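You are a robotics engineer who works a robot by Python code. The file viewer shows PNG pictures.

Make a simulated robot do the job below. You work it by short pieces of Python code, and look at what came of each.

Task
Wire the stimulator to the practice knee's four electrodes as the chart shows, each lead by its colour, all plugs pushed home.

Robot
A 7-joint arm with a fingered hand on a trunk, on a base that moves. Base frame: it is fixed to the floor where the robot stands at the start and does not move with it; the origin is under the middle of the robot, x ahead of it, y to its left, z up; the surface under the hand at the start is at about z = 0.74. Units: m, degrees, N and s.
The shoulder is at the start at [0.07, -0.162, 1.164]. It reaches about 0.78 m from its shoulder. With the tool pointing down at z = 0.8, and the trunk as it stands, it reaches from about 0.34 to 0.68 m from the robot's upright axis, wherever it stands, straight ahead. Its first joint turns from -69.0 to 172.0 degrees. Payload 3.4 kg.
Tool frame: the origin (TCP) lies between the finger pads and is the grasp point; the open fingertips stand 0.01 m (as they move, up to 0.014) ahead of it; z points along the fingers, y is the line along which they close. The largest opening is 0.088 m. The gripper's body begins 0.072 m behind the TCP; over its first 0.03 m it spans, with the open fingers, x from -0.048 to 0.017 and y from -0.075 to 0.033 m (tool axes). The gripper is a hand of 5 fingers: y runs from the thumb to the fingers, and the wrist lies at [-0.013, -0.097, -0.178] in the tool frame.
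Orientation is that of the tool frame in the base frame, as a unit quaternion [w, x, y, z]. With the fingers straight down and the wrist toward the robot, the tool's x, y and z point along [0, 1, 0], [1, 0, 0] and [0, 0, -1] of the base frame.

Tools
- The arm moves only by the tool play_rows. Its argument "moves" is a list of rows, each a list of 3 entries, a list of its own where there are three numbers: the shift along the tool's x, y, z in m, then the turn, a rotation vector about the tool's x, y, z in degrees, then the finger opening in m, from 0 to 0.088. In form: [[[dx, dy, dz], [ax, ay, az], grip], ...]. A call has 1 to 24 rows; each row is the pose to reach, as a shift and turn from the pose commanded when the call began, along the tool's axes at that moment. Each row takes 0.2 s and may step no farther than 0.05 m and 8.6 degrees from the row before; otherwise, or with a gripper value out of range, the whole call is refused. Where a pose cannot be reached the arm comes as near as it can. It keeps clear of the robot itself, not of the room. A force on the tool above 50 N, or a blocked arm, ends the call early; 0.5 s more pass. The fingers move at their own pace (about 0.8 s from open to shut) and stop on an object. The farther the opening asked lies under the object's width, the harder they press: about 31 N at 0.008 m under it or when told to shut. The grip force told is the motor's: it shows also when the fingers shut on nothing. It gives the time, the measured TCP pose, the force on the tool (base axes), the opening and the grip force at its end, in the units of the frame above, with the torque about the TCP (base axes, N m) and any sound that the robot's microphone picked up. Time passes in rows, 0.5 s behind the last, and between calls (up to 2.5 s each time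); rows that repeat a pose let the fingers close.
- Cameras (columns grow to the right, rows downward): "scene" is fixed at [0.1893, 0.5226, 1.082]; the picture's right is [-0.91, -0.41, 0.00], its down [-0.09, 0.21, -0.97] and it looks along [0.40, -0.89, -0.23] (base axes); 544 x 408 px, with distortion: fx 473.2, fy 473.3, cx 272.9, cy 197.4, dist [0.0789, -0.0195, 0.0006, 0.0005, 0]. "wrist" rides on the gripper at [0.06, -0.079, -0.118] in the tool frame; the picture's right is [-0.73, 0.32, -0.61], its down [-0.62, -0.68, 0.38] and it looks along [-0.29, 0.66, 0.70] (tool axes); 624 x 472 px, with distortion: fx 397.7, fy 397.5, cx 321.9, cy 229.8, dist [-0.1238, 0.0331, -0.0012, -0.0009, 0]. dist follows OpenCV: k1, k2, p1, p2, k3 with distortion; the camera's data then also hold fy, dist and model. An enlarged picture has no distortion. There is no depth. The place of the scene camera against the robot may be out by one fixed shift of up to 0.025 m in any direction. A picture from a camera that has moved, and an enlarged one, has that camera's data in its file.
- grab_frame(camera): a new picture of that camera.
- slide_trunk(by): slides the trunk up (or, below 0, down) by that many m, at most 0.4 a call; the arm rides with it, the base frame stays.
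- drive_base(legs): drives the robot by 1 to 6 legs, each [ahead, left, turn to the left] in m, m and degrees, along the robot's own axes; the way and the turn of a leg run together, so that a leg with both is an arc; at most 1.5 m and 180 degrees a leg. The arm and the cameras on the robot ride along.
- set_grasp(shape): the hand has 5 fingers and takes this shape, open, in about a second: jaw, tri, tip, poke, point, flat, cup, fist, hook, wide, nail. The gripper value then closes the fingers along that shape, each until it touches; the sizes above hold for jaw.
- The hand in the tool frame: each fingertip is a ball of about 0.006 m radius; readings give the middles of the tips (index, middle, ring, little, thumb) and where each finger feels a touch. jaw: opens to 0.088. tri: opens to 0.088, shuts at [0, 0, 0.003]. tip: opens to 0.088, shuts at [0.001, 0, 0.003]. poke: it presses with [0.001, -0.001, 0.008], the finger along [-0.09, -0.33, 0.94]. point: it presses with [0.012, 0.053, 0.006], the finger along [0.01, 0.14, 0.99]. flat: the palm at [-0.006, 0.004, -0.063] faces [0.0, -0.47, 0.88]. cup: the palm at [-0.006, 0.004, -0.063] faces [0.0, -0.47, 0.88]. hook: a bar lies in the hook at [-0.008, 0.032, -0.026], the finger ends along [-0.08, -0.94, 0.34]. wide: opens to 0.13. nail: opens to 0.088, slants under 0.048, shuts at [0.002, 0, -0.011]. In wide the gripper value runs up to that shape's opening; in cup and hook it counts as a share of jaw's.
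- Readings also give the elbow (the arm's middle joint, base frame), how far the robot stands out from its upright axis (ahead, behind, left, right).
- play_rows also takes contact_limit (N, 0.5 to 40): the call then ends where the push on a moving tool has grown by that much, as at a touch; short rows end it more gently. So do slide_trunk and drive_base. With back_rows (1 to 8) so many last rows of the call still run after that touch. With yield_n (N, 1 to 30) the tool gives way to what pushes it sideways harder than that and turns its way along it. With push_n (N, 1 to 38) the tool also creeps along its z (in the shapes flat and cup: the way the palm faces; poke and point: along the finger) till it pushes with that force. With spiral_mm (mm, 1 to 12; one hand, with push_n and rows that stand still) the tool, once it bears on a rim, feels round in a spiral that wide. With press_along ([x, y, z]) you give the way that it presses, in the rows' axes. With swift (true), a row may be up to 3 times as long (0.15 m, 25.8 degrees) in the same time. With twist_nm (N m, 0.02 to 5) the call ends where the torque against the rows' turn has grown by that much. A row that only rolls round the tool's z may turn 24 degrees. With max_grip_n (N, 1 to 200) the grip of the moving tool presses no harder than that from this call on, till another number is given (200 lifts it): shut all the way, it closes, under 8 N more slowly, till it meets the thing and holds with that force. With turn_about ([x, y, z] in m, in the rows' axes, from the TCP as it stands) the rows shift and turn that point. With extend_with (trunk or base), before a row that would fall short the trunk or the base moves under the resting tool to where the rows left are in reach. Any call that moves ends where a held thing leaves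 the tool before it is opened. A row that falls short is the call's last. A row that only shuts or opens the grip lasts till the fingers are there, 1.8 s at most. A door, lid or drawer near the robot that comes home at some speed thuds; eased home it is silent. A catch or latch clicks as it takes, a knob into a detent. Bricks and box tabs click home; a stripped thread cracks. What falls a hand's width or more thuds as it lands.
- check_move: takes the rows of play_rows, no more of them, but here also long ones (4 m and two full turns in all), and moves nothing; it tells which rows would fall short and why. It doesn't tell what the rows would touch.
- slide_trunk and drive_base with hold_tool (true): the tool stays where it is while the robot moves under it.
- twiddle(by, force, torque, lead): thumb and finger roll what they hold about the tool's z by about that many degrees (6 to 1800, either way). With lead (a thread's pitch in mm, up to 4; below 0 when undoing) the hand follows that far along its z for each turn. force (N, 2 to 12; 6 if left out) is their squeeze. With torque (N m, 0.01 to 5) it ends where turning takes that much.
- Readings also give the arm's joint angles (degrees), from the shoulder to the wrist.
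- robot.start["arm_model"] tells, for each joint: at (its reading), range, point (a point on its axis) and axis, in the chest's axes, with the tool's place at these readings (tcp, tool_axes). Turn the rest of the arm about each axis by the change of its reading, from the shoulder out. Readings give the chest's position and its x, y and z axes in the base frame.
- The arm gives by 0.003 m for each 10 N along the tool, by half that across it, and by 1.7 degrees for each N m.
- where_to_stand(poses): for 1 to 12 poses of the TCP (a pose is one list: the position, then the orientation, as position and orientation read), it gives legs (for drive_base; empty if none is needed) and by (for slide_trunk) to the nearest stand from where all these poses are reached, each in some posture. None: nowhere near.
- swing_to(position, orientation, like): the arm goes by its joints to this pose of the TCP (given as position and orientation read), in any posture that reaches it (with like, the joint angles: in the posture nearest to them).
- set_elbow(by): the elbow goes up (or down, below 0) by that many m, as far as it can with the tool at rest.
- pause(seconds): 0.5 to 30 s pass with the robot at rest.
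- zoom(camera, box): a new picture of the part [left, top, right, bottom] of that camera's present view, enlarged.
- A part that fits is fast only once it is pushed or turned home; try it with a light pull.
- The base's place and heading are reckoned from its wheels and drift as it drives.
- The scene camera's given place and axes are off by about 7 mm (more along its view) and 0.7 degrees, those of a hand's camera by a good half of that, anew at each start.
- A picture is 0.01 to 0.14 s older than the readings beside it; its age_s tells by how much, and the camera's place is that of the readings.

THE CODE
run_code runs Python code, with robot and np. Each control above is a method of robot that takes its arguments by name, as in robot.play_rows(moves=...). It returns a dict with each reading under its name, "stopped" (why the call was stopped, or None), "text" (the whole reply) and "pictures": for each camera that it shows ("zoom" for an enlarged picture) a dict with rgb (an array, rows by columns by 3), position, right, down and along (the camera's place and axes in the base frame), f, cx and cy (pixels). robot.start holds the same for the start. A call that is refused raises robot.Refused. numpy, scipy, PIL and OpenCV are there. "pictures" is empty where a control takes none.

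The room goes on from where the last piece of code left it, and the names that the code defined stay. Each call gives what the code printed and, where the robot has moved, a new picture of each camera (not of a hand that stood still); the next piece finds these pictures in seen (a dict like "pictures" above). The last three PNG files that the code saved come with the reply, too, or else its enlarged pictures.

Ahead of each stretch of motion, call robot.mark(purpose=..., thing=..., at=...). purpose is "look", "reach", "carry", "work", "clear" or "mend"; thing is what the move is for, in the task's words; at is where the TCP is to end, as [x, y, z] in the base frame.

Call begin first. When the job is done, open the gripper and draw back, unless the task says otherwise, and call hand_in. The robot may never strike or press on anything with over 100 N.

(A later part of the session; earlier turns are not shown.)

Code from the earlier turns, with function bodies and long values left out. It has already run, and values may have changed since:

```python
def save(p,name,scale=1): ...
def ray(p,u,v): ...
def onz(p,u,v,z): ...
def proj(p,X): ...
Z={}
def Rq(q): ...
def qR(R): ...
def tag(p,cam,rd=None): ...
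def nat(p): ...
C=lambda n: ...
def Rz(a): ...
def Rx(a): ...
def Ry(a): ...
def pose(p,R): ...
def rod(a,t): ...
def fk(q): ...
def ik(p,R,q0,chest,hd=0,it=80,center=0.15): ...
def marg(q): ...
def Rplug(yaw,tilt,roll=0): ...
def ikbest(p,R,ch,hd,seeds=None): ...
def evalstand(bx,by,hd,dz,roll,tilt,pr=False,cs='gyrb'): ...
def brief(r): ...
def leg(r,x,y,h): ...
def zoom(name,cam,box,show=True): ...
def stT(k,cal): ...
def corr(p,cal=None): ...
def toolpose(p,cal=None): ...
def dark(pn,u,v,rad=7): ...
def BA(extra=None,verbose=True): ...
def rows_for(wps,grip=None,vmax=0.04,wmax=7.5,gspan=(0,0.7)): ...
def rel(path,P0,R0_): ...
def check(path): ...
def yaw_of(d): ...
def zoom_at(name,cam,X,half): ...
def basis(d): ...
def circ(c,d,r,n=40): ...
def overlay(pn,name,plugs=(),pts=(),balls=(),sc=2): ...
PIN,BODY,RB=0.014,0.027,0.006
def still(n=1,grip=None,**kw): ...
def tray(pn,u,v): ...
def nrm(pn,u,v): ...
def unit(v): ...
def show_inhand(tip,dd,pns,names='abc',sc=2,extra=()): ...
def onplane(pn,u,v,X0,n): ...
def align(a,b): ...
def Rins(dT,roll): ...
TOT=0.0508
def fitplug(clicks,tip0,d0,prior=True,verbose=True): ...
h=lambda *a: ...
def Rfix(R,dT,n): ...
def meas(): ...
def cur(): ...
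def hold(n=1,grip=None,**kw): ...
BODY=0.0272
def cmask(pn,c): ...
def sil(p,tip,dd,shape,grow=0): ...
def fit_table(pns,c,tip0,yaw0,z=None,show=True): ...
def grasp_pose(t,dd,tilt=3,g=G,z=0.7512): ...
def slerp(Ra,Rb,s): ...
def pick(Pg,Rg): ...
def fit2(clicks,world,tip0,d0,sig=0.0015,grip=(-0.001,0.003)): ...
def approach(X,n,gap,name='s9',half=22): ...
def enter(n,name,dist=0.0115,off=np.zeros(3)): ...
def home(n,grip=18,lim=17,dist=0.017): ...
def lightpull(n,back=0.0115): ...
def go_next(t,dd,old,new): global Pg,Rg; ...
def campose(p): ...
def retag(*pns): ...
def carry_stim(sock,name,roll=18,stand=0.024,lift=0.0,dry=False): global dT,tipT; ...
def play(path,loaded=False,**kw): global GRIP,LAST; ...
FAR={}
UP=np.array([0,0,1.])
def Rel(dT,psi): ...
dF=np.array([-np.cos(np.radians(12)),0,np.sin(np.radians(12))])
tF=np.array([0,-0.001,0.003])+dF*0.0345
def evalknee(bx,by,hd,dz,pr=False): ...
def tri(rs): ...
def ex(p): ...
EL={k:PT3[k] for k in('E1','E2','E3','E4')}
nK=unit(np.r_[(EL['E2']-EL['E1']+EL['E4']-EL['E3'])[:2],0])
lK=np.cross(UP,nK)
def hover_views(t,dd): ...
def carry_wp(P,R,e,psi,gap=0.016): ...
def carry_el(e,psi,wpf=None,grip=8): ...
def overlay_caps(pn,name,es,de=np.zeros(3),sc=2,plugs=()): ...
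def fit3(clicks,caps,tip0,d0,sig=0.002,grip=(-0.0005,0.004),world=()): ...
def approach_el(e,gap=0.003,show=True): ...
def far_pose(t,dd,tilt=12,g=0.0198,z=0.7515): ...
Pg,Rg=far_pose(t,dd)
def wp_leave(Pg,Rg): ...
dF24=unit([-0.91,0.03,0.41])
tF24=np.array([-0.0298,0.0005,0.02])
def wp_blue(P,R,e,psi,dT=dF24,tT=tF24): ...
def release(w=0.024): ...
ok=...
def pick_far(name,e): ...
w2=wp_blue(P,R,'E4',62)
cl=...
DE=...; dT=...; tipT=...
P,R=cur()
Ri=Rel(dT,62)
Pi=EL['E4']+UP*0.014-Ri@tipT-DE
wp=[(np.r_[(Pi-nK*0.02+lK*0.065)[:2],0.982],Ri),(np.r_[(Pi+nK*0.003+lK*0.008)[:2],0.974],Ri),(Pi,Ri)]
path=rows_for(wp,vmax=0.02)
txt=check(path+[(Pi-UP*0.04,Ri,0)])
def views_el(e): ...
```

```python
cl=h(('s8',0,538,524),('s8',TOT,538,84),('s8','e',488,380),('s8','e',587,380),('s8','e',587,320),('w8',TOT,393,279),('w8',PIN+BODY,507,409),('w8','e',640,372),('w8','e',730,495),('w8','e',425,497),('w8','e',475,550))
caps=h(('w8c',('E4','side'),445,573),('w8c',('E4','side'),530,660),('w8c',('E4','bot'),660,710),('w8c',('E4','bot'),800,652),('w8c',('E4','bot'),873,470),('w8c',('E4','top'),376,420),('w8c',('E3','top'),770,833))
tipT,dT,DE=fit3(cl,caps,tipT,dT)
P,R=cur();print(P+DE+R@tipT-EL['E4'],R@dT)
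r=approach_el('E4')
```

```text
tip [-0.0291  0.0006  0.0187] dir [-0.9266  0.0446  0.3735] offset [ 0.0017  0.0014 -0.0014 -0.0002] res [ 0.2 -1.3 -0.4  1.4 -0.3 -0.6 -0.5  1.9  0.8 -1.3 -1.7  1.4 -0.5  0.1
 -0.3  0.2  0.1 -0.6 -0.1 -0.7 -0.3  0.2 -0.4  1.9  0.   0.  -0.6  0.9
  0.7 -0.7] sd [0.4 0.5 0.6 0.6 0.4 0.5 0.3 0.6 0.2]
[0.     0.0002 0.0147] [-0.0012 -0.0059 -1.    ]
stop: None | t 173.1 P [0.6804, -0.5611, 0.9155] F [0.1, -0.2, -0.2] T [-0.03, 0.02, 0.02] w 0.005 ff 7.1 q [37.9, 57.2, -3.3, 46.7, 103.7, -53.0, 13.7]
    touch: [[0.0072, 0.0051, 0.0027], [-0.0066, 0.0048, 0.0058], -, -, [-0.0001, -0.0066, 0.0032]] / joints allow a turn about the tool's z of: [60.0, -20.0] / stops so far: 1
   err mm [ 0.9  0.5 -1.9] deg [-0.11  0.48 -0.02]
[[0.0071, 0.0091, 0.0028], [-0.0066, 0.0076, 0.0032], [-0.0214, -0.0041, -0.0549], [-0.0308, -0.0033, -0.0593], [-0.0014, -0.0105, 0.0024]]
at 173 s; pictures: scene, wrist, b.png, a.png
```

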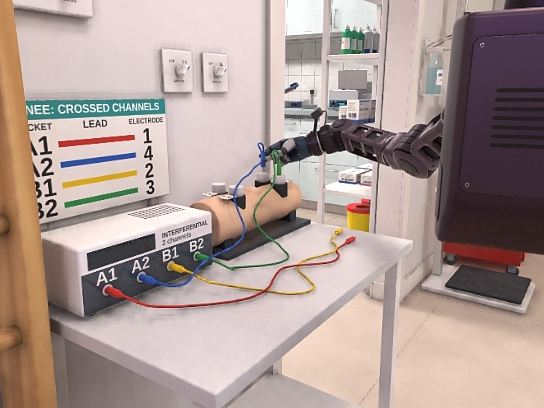

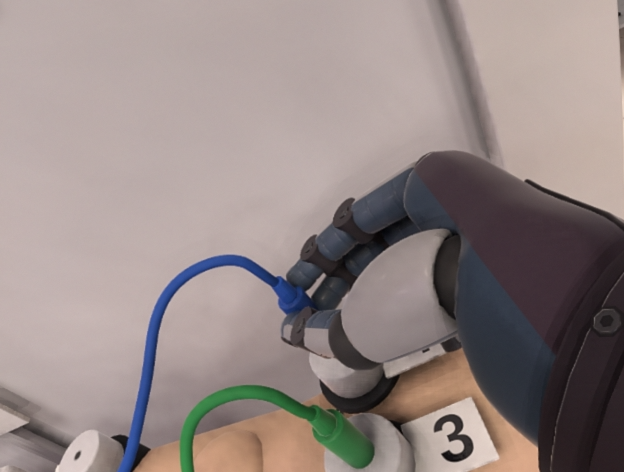

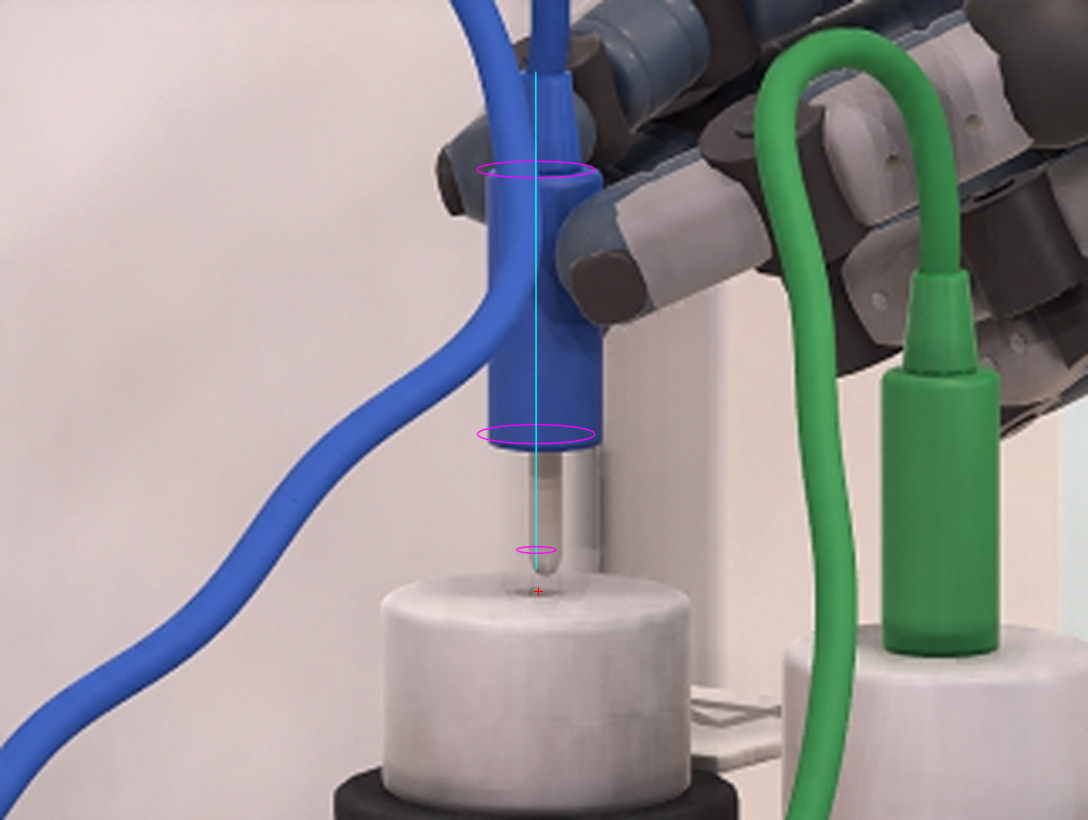

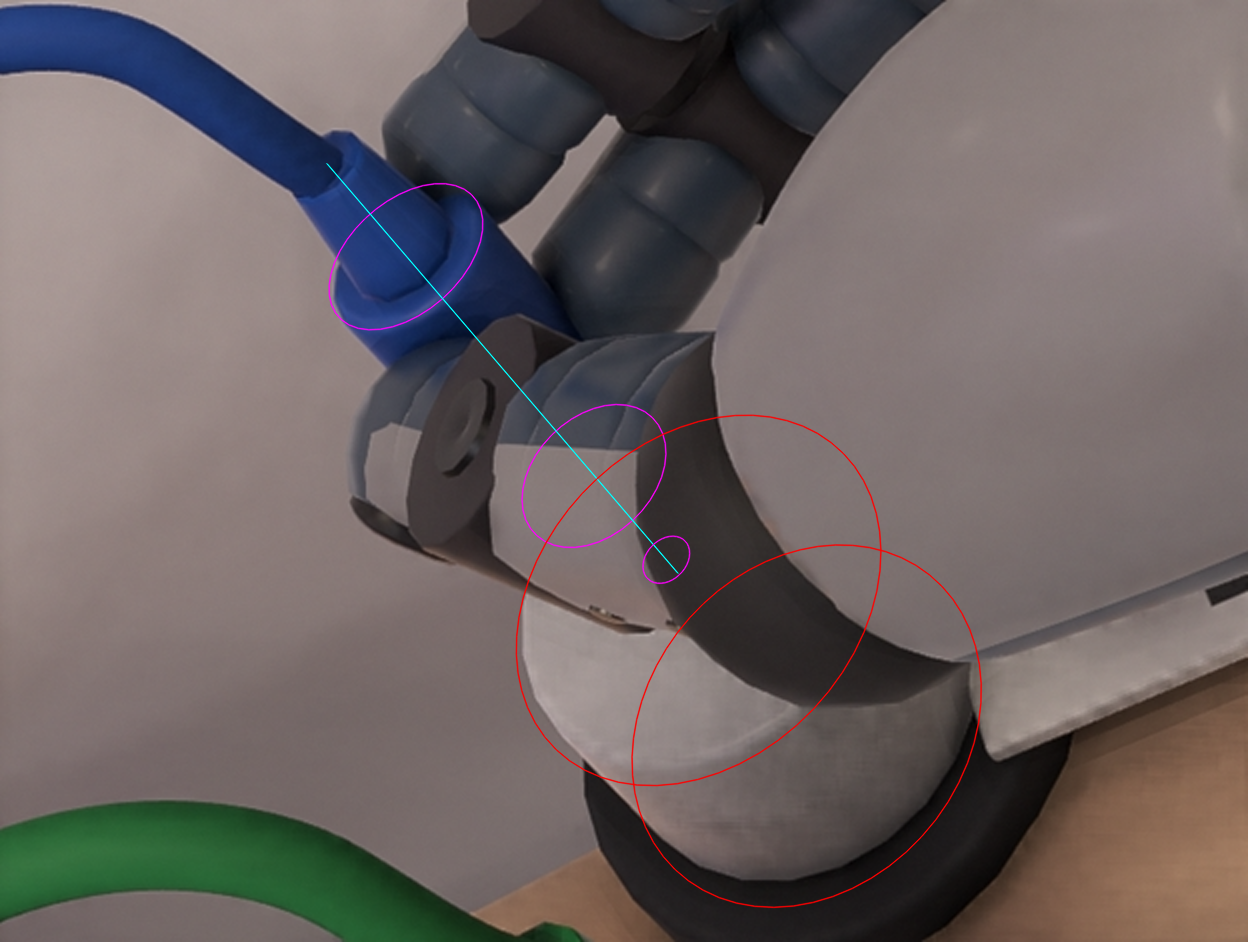

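```python
cl=h(('s8',0,545,577),('s8',TOT,548,73),('s8','e',489,420),('s8','e',602,420),('s8','e',602,190),('w8',TOT,323,164),('w8',PIN+BODY,408,260),('w8','e',505,232),('w8','e',570,325),('w8','e',345,322),('w8','e',385,363))
caps=h(('w8',('E4','side'),590,764),('w8',('E4','side'),680,850),('w8',('E4','bot'),770,881),('w8',('E4','bot'),900,826),('w8',('E4','bot'),968,710),('w8',('E4','top'),521,630))
tipT,dT,DE=fit3(cl,caps,tipT,dT)
P,R=cur();e=P+DE+R@tipT-EL['E4'];print(e,R@dT)
off=-e*[1,1,0]+np.array([0.0002,0,0]);print(off)
if np.linalg.norm(off)<0.002:
    r=play([(P+off,R,0)])
    r=enter(-UP,'blue plug into electrode 4',dist=e[2]+0.0085)
    zoom_at('s9','scene',EL['E4']+UP*0.02,22);
```

```text
tip [-0.029   0.0005  0.0189] dir [-0.925   0.0406  0.3778] offset [ 0.0002  0.002  -0.0016 -0.0002] res [ 0.4 -1.4 -0.8  1.7 -0.3 -0.6 -0.8  2.2  0.5 -1.4 -1.8  1.5 -1.  -0.
 -0.9  0.4 -0.4 -0.4 -0.5 -0.5  0.2 -0.4  2.  -0.  -0.  -0.6  0.1  1.
 -0.8] sd [0.4 0.6 0.7 0.6 0.4 0.6 0.3 0.6 0.2]
[-0.0013  0.0009  0.0022] [-0.003   0.0055 -1.    ]
[ 0.0015 -0.0009  0.    ]
stop: None | t 173.6 P [0.6804, -0.5618, 0.9158] F [-0.9, 0.2, 0.1] T [0.01, 0.04, -0.05] w 0.005 ff 6.4 q [38.7, 57.0, -3.5, 45.6, 103.6, -53.4, 13.2]
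    touch: [[0.0068, 0.0047, 0.0029], [-0.0067, 0.0052, 0.0055], -, -, [0.0, -0.006, 0.0025]] / joints allow a turn about the tool's z of: [60.0, -20.0] / stops so far: 1
   err mm [-0.9  0.5 -1. ] deg [-0.08  0.33 -0.01]
stop: None | t 175.5 P [0.6823, -0.5621, 0.9074] F [-0.1, 0.0, 2.7] T [-0.02, 0.01, 0.0] w 0.0063 ff 7.2 q [39.5, 55.8, -3.2, 43.1, 103.8, -53.6, 10.6]
    touch: [[0.0068, 0.0049, 0.0033], [-0.0063, 0.004, 0.0058], -, -, [0.0007, -0.0059, 0.0029]] / joints allow a turn about the tool's z of: [50.0, -20.0] / stops so far: 1
   err mm [1.3 0.1 1.6] deg [-0.   -0.03  0.06]
at 176 s; pictures: scene, wrist, 390_zoom.png
```

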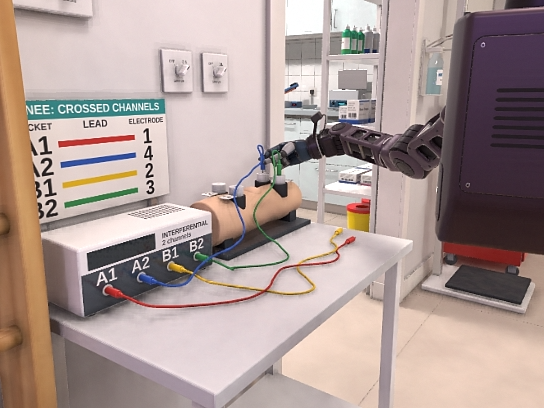

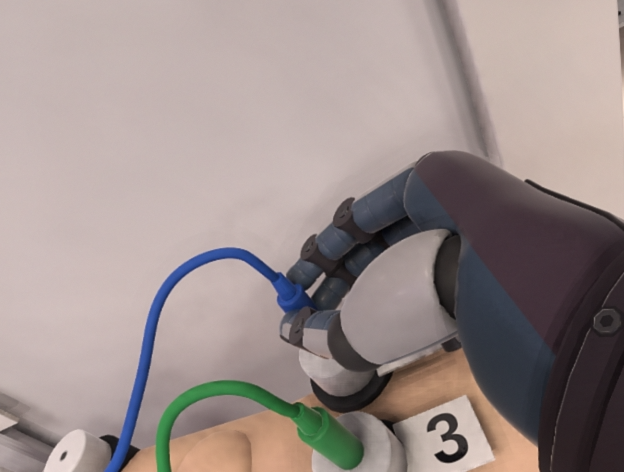

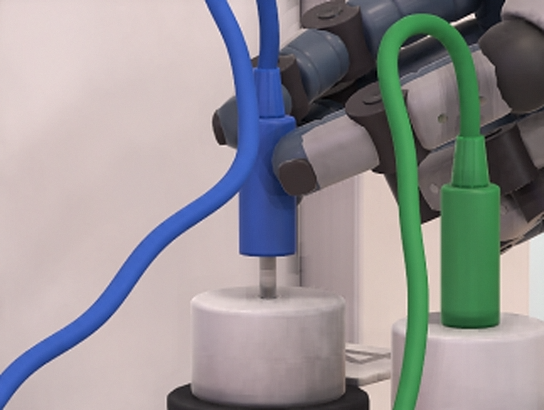

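```python
r=home(-UP,grip=16,lim=17,dist=0.0195)
zoom_at('s9','scene',EL['E4']+UP*0.02,22);
```

```text
stop: None | t 179.4 P [0.68, -0.5628, 0.8931] F [-1.0, -0.7, 12.1] T [0.07, 0.02, 0.03] w 0.0044 ff 15.8 q [39.0, 54.4, -1.9, 40.8, 104.6, -53.6, 7.2]
    touch: [[0.012, 0.0056, 0.0029], [-0.0041, 0.0067, 0.008], -, -, [0.0029, -0.0065, 0.0026]] / joints allow a turn about the tool's z of: [50.0, -10.0] / heard: snap / stops so far: 1
   err mm [-1.4 -0.7  6.3] deg [ 0.06 -0.45 -0.17]
advance 0.01429999999999998 [[0.0132, 0.0085, 0.0028], [-0.0057, 0.0082, 0.0026], [-0.0214, -0.0041, -0.0549], [-0.0308, -0.0033, -0.0593], [0.0028, -0.0101, 0.0022]]
at 179 s; pictures: scene, wrist, 394_zoom.png
```

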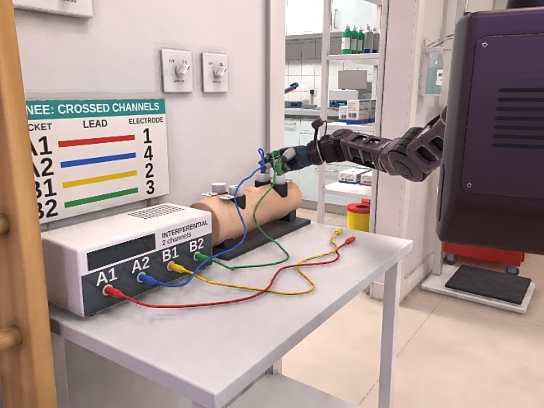

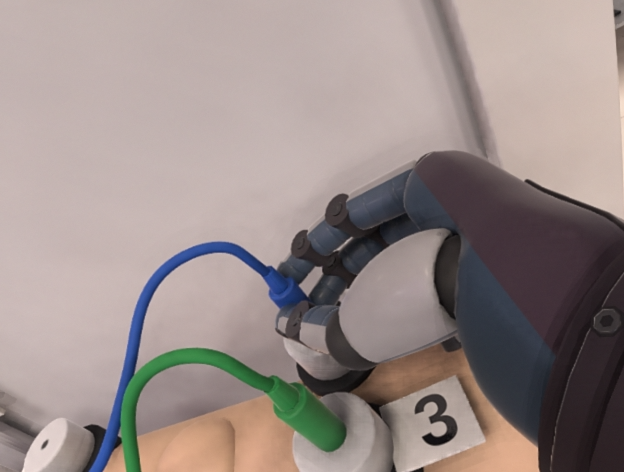

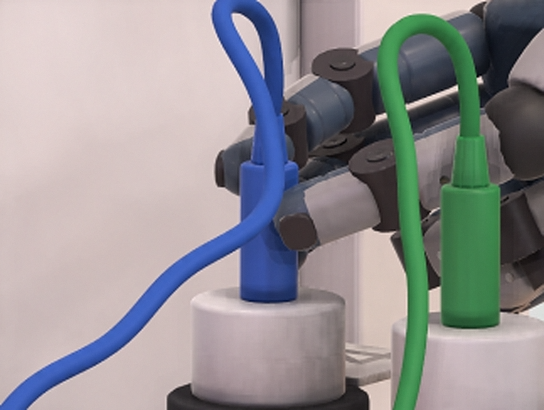

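```python
r=lightpull(-UP,0.0135)
zoom_at('s9','scene',EL['E4']+UP*0.02,22);save(Z['s9'],'a.png')
zoom('s_far2','scene',[310,210,380,262])
for c in 'yr': FAR[c]=fit_table(['s_far2'],c,FAR[c][0],yaw_of(FAR[c][1]),show=False)
overlay('s_far2','b.png',[FAR[c] for c in 'yr'],sc=1)
zoom('s_k','scene',[170,140,330,260]);save(Z['s_k'],'c.png',2)
```

```text
stop: None | t 180.9 P [0.6778, -0.5639, 0.9002] F [-2.3, -4.8, -2.3] T [0.0, 0.02, 0.02] w 0.0032 ff 4.9 q [38.4, 55.6, -2.3, 43.1, 103.8, -53.6, 9.9]
    mean force: [-2.7, -3.21, -1.47] / touch: [[0.0084, 0.002, 0.0062], -, -, -, [-0.0003, -0.0041, 0.0071]] / joints allow a turn about the tool's z of: [50.0, -20.0] / stops so far: 1
   err mm [-3.6 -1.8 -0.1] deg [-0.11  0.28 -0.21]
y tip [ 0.4834 -0.5946  0.747 ] yaw 178.0 score -3.01
r tip [ 0.4355 -0.5399  0.747 ] yaw 168.9 score -3.35
at 181 s; pictures: scene, wrist, a.png, b.png, c.png
```

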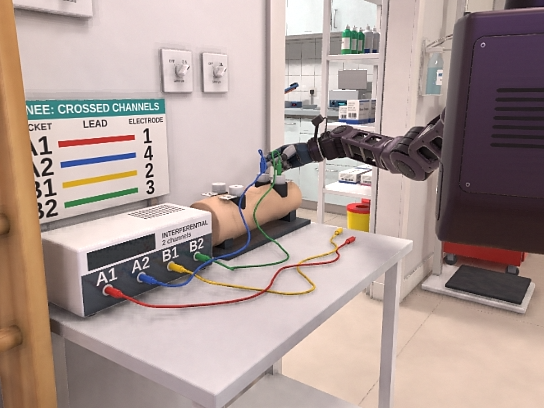

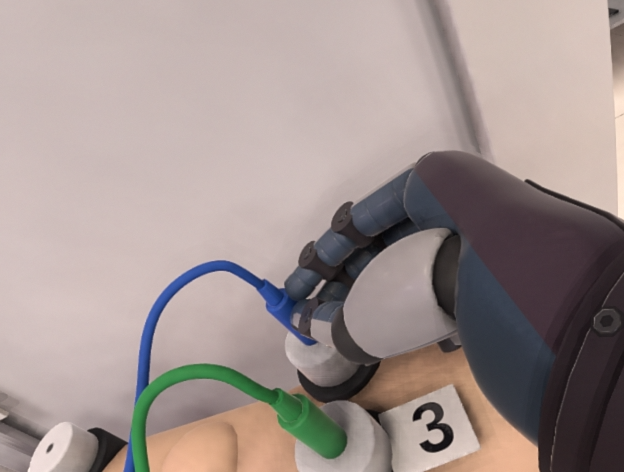

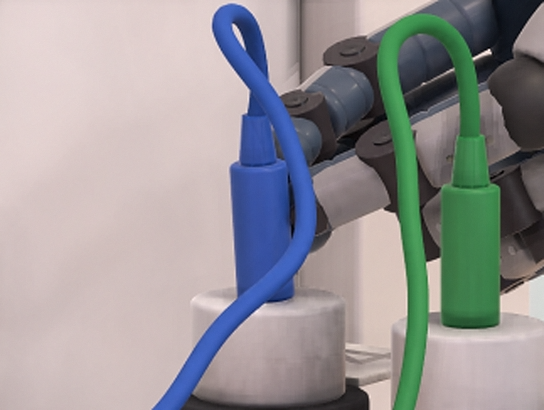

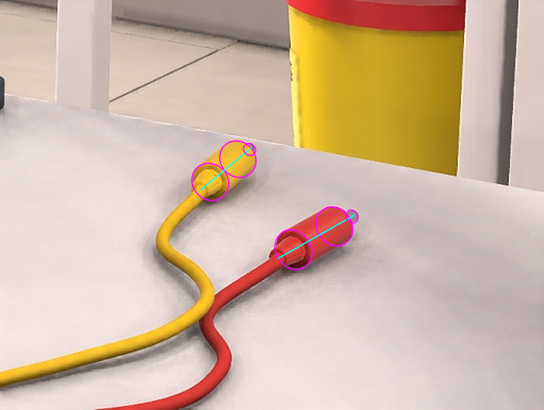

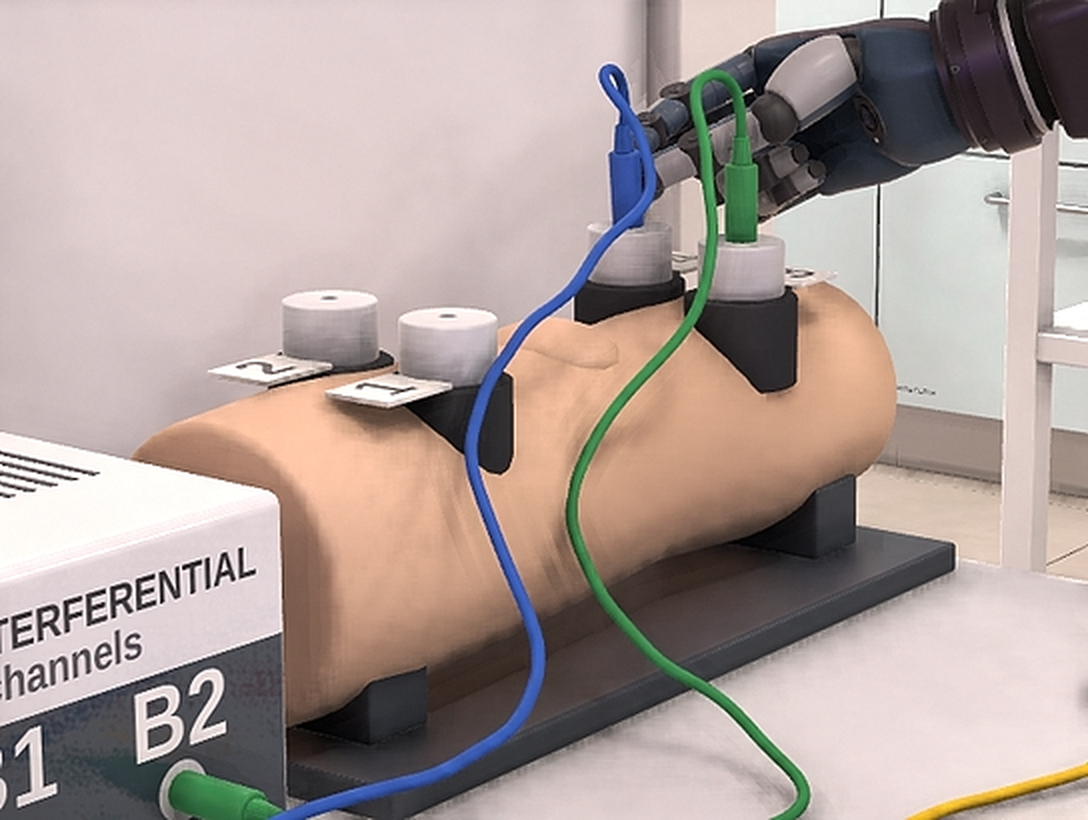

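```python
P,R=cur();zb=-R[:,2]
robot.mark(purpose='clear',thing='blue plug in electrode 4',at=(P+zb*0.04).round(3).tolist())
r=play([(P+zb*0.002,R,0.012),(P+zb*0.004,R,0.021),(P+zb*0.007,R,0.021),(P+zb*0.016,R,0.021),(P+zb*0.028,R,0.021)])
zoom_at('s9','scene',(EL['E4']*2+EL['E3'])/3+UP*0.012,20);zoom_at('w9','wrist',EL['E4']+UP*0.012,60)
```

```text
stop: None | t 182.6 P [0.6656, -0.5828, 0.9103] F [0.2, 0.3, -0.3] T [0.0, 0.01, -0.02] w 0.0234 ff 0.1 q [40.5, 57.3, -1.4, 39.0, 104.7, -57.3, 7.2]
    joints allow a turn about the tool's z of: [50.0, -10.0] / stops so far: 1
   err mm [ 0.1 -0.1 -0.5] deg [-0.04  0.14 -0.2 ]
at 183 s; pictures: scene, wrist, 404_zoom.png, 406_zoom.png
```

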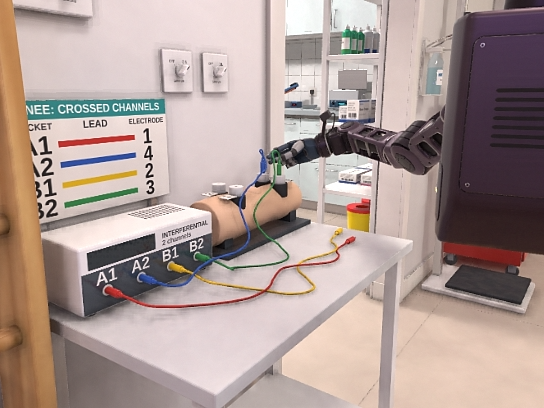

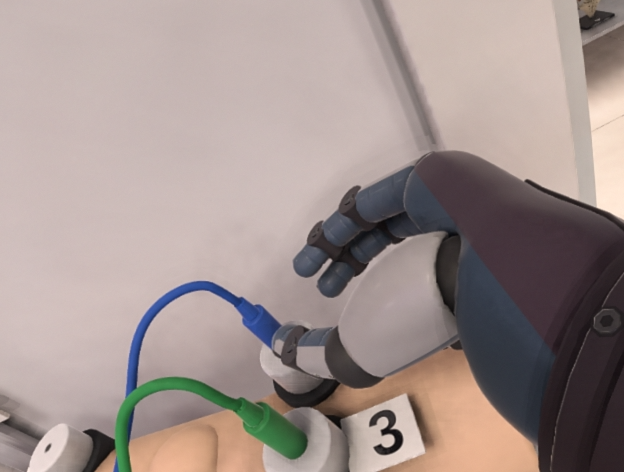

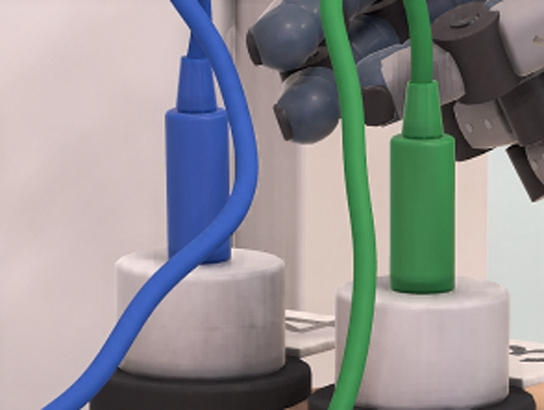

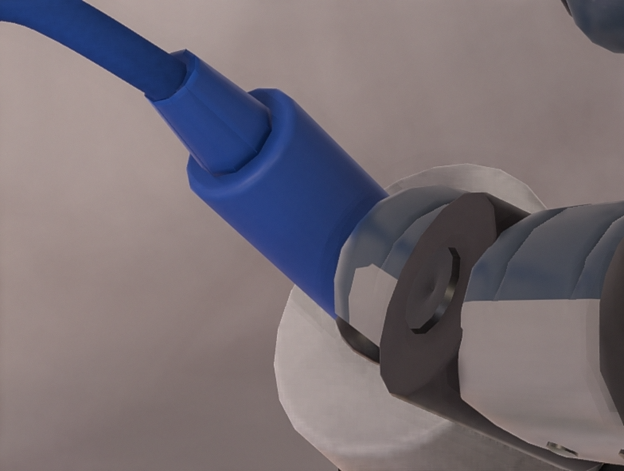

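```python
overlay('s9','a.png',[(EL[e]-UP*PIN,-UP) for e in ('E3','E4')],sc=2)
p=C('s9');vd=unit(np.r_[(EL['E4']-p['position'])[:2],0])
print('blue relief top',onplane('s9',196,58,EL['E4'],vd)[2]-EL['E4'][2],'green',onplane('s9',423,83,EL['E3'],vd)[2]-EL['E3'][2])
```

```text
blue relief top 0.03748431151751486 green 0.03728719683202697
at 183 s; pictures: a.png
```

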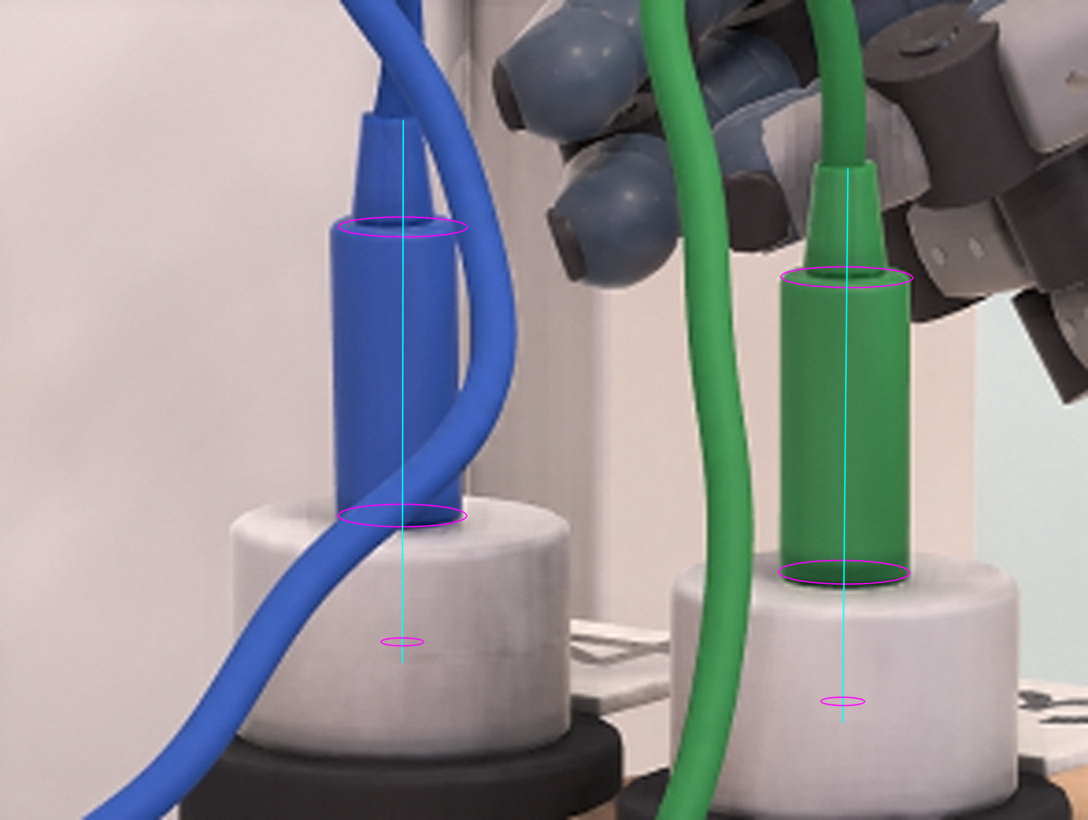

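```python
t,dd=FAR['y'];Pg,Rg=far_pose(t,dd)
P,R=cur();zb=-R[:,2];Rm=slerp(R,Rg,[0.12,0.8]);v=Pg-P;v[2]=0
wp=[(P+zb*0.03+0.12*v,Rm[0]),(Pg-0.1*v+[0,-0.01,0.08],Rm[1]),(Pg+UP*0.016,Rg)]
def wp_yellow(P,R,e,psi,dT=dF24,tT=tF24):
    Ri=Rel(dT,psi);Pi=EL[e]+UP*0.015-Ri@tT;Rm=slerp(R,Ri,[0.3,0.85])
    return [(np.r_[P[:2]+[0.025,0.04],0.86],Rm[0]),(np.array([0.575,-0.39,0.95]),Rm[1]),(np.array([0.655,-0.325,0.955]),Ri),(np.r_[Pi[:2]+[0.002,0.025],0.945],Ri),(Pi,Ri)]
txt=check(rows_for(wp));print(txt[:200])
w2=wp_yellow(Pg,Rg,'E2',45);print(check(rows_for(wp+[(Pg,Rg)]+w2+[(w2[-1][0]-UP*0.04,w2[-1][1])]))[:200])
robot.mark(purpose='reach',thing='yellow lead, electrode-end plug',at=Pg.round(3).tolist())
if txt.startswith('every'):
    r=play(rows_for(wp,vmax=0.035,grip=0.025));print(r['elbow']);hover_views(t,dd)
```

```text
every row is in reach
fingertips at the last pose, as now bent (base frame): [[0.503, -0.554, 0.763], [0.502, -0.569, 0.766], [0.476, -0.571, 0.816], [0.475, -0.58, 0.823], [0.467, -0.56, 0.764]]
every row is in reach
fingertips at the last pose, as now bent (base frame): [[0.725, -0.402, 0.894], [0.72, -0.406, 0.881], [0.665, -0.415, 0.889], [0.657, -0.42, 0.882], [0.702, -0.376, 0.889]]
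stop: None | t 186.6 P [0.4872, -0.5607, 0.7672] F [0.7, -0.4, -0.3] T [0.01, 0.01, 0.02] w 0.0259 ff 0.0 q [-33.9, 65.1, 27.6, 100.1, 54.6, -45.5, 2.2]
    joints allow a turn about the tool's z of: [50.0, -80.0] / stops so far: 1
   err mm [ 2.3 -0.5 -0.3] deg [-0.05 -0.04  0.16]
[0.1212, -0.4961, 0.9708]
at 187 s; pictures: scene, wrist, a.png, b.png
```

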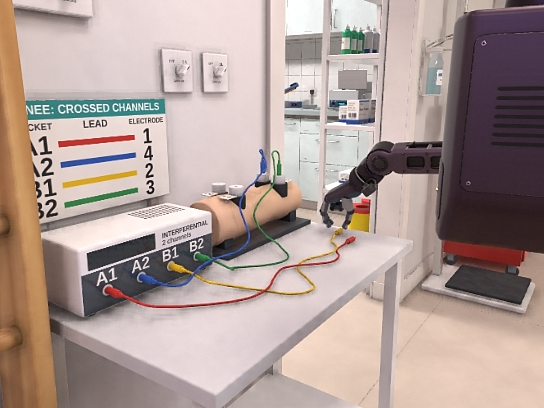

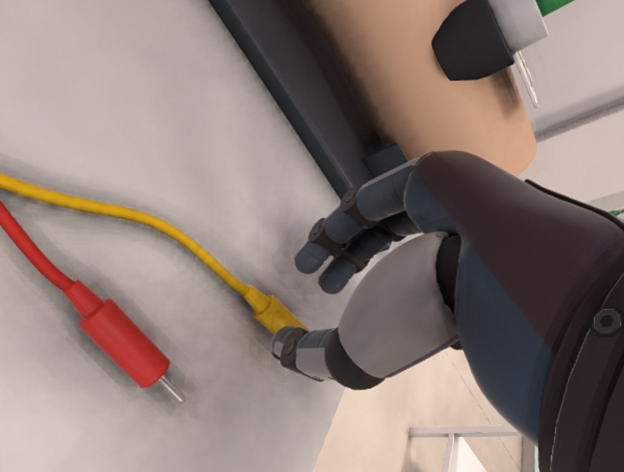

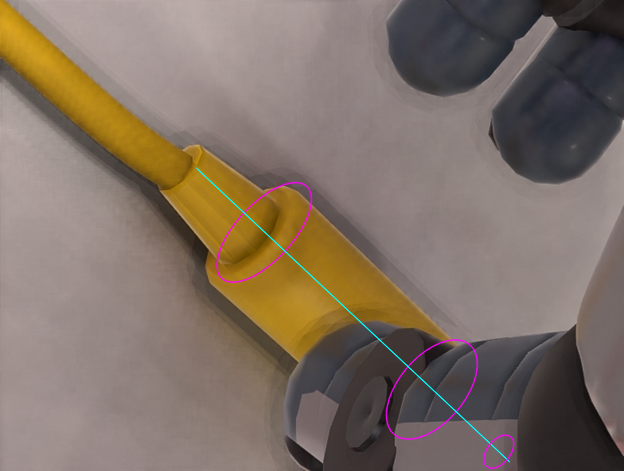

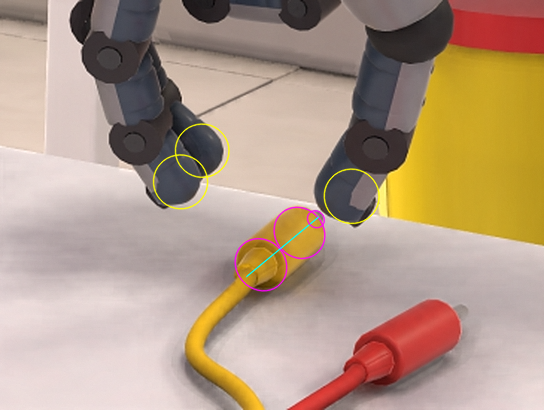

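```python
Pg=Pg-Rg[:,1]*0.0015;Rg=Rg@Rx(1.0)
pick_far('yellow lead to electrode 2','E2')
```

```text
stop: None | t 187.7 P [0.4827, -0.56, 0.752] F [1.0, 0.5, -1.0] T [-0.01, 0.0, -0.02] w 0.0197 ff 0.1 q [-32.9, 64.6, 24.9, 98.7, 54.0, -44.1, 2.0]
    joints allow a turn about the tool's z of: [50.0, -80.0] / stops so far: 1
   err mm [-0.7  0.2 -0.4] deg [ 0.25 -0.39  0.23]
stop: None | t 188.7 P [0.4834, -0.5623, 0.7516] F [-0.3, 0.8, 4.2] T [0.05, 0.03, 0.0] w 0.0223 ff 0.1 q [-32.3, 64.6, 24.3, 98.5, 53.5, -44.2, 2.6]
    mean force: [0.37, 0.54, 2.89] / touch: [[0.011, 0.017, 0.01], -, -, -, [0.0023, -0.0187, 0.01]] / joints allow a turn about the tool's z of: [50.0, -80.0] / stops so far: 1
   err mm [ 0.3 -2.2 -0.7] deg [ 0.01  0.02 -0.28]
stop: None | t 189.9 P [0.4837, -0.5615, 0.7523] F [1.3, 0.2, 2.5] T [0.04, -0.01, 0.05] w 0.0069 ff 4.9 q [-32.3, 64.6, 24.4, 98.6, 53.4, -44.3, 2.8]
    mean force: [1.28, 0.08, 4.48] / touch: [[0.0093, 0.0073, 0.0088], [-0.0073, 0.0039, 0.0062], -, -, [0.0002, -0.0076, 0.0044]] / joints allow a turn about the tool's z of: [50.0, -80.0] / stops so far: 1
   err mm [0.3 0.8 0.7] deg [-0.09 -0.24  0.02]
[[0.0069, 0.009, 0.0039], [-0.0074, 0.0076, 0.0027], [-0.0212, -0.0066, -0.0465], [-0.0305, -0.0071, -0.0525], [-0.0006, -0.0134, 0.0033]]
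stop: None | t 191.0 P [0.4877, -0.5562, 0.768] F [0.6, -0.5, 0.0] T [-0.03, 0.03, 0.0] w 0.0049 ff 5.0 q [-32.9, 65.6, 26.7, 100.8, 53.6, -47.2, 4.1]
    touch: [[0.0068, 0.0048, 0.003], [-0.0067, 0.0038, 0.006], -, -, [0.0007, -0.0068, 0.0045]] / joints allow a turn about the tool's z of: [50.0, -80.0] / stops so far: 1
   err mm [ 0.   0.3 -2.3] deg [-0.07  0.23 -0.19]
[[0.0079, 0.0083, 0.0046], [-0.0066, 0.0064, 0.0041], [-0.0209, -0.0055, -0.0522], [-0.0299, -0.0065, -0.0569], [0.0002, -0.0123, 0.0024]]
at 191 s; pictures: scene, wrist, 421_zoom.png, 423_zoom.png
```

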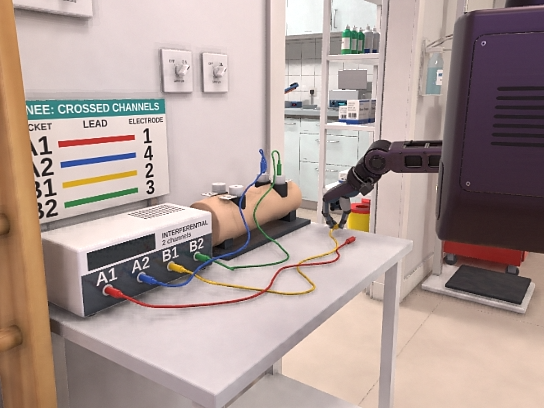

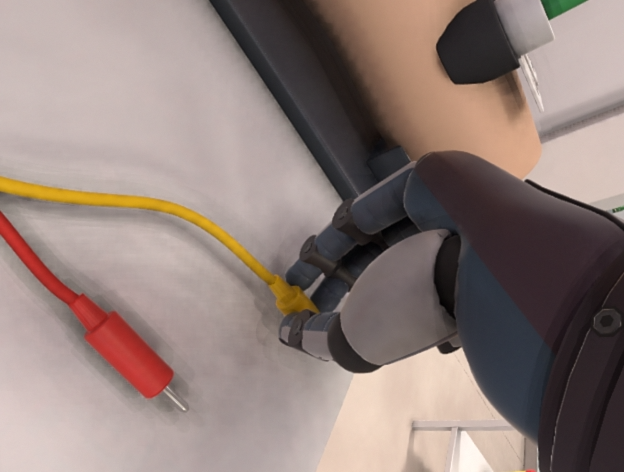

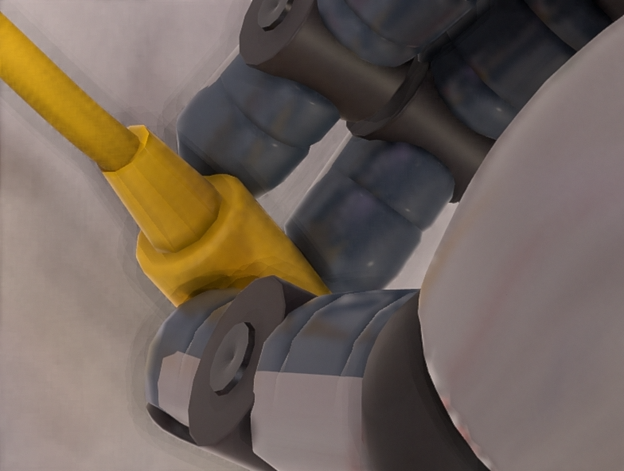

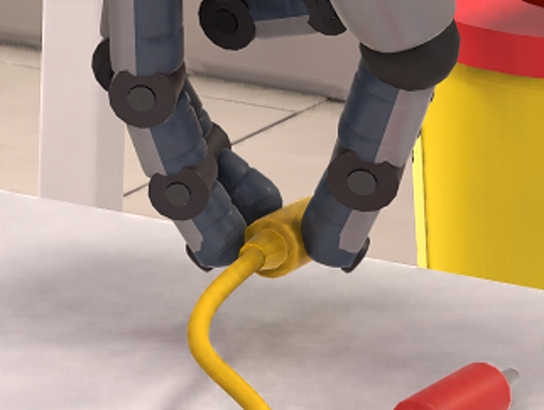

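```python
P,R=cur();w2=wp_yellow(P,R,'E2',45)
path=rows_for(w2[:2],vmax=0.028,wmax=6.5);txt=check(path);print(txt[:100])
if txt.startswith('every'):
    r=play(path,max_grip_n=7);print(r['fingertips'])
    P,R=cur()
    zoom_at('w8','wrist',P+R@np.array([0.002,0,0.003]),75);zoom_at('s8','scene',P-UP*0.005,27);zoom_at('w12_e','wrist',(EL['E1']+EL['E2'])/2,60);retag('w8','s8','w12_e')
    show_inhand(tF24,dF24,['w8','s8']);zoom('s_k','scene',[130,130,390,325]);save(Z['s_k'],'c.png',2)
```

```text
every row is in reach
fingertips at the last pose, as now bent (base frame): [[0.586, -0.39, 0.953],
stop: None | t 194.2 P [0.5741, -0.391, 0.9477] F [-0.4, -0.5, -0.3] T [-0.02, -0.01, 0.0] w 0.006 ff 6.5 q [-6.4, 51.5, 25.7, 127.4, 44.0, -62.4, 83.4]
    touch: [[0.0075, 0.0054, 0.0021], [-0.0065, 0.0028, 0.005], -, -, [0.0009, -0.0076, 0.0031]] / joints allow a turn about the tool's z of: [70.0, -40.0] / stops so far: 1
   err mm [-0.9 -1.  -2.3] deg [0.16 0.09 0.53]
[[0.0087, 0.0097, 0.0029], [-0.0071, 0.0067, 0.0033], [-0.0224, -0.003, -0.0557], [-0.0313, -0.0031, -0.0589], [0.001, -0.0111, 0.0032]]
at 194 s; pictures: scene, wrist, a.png, b.png, c.png
```

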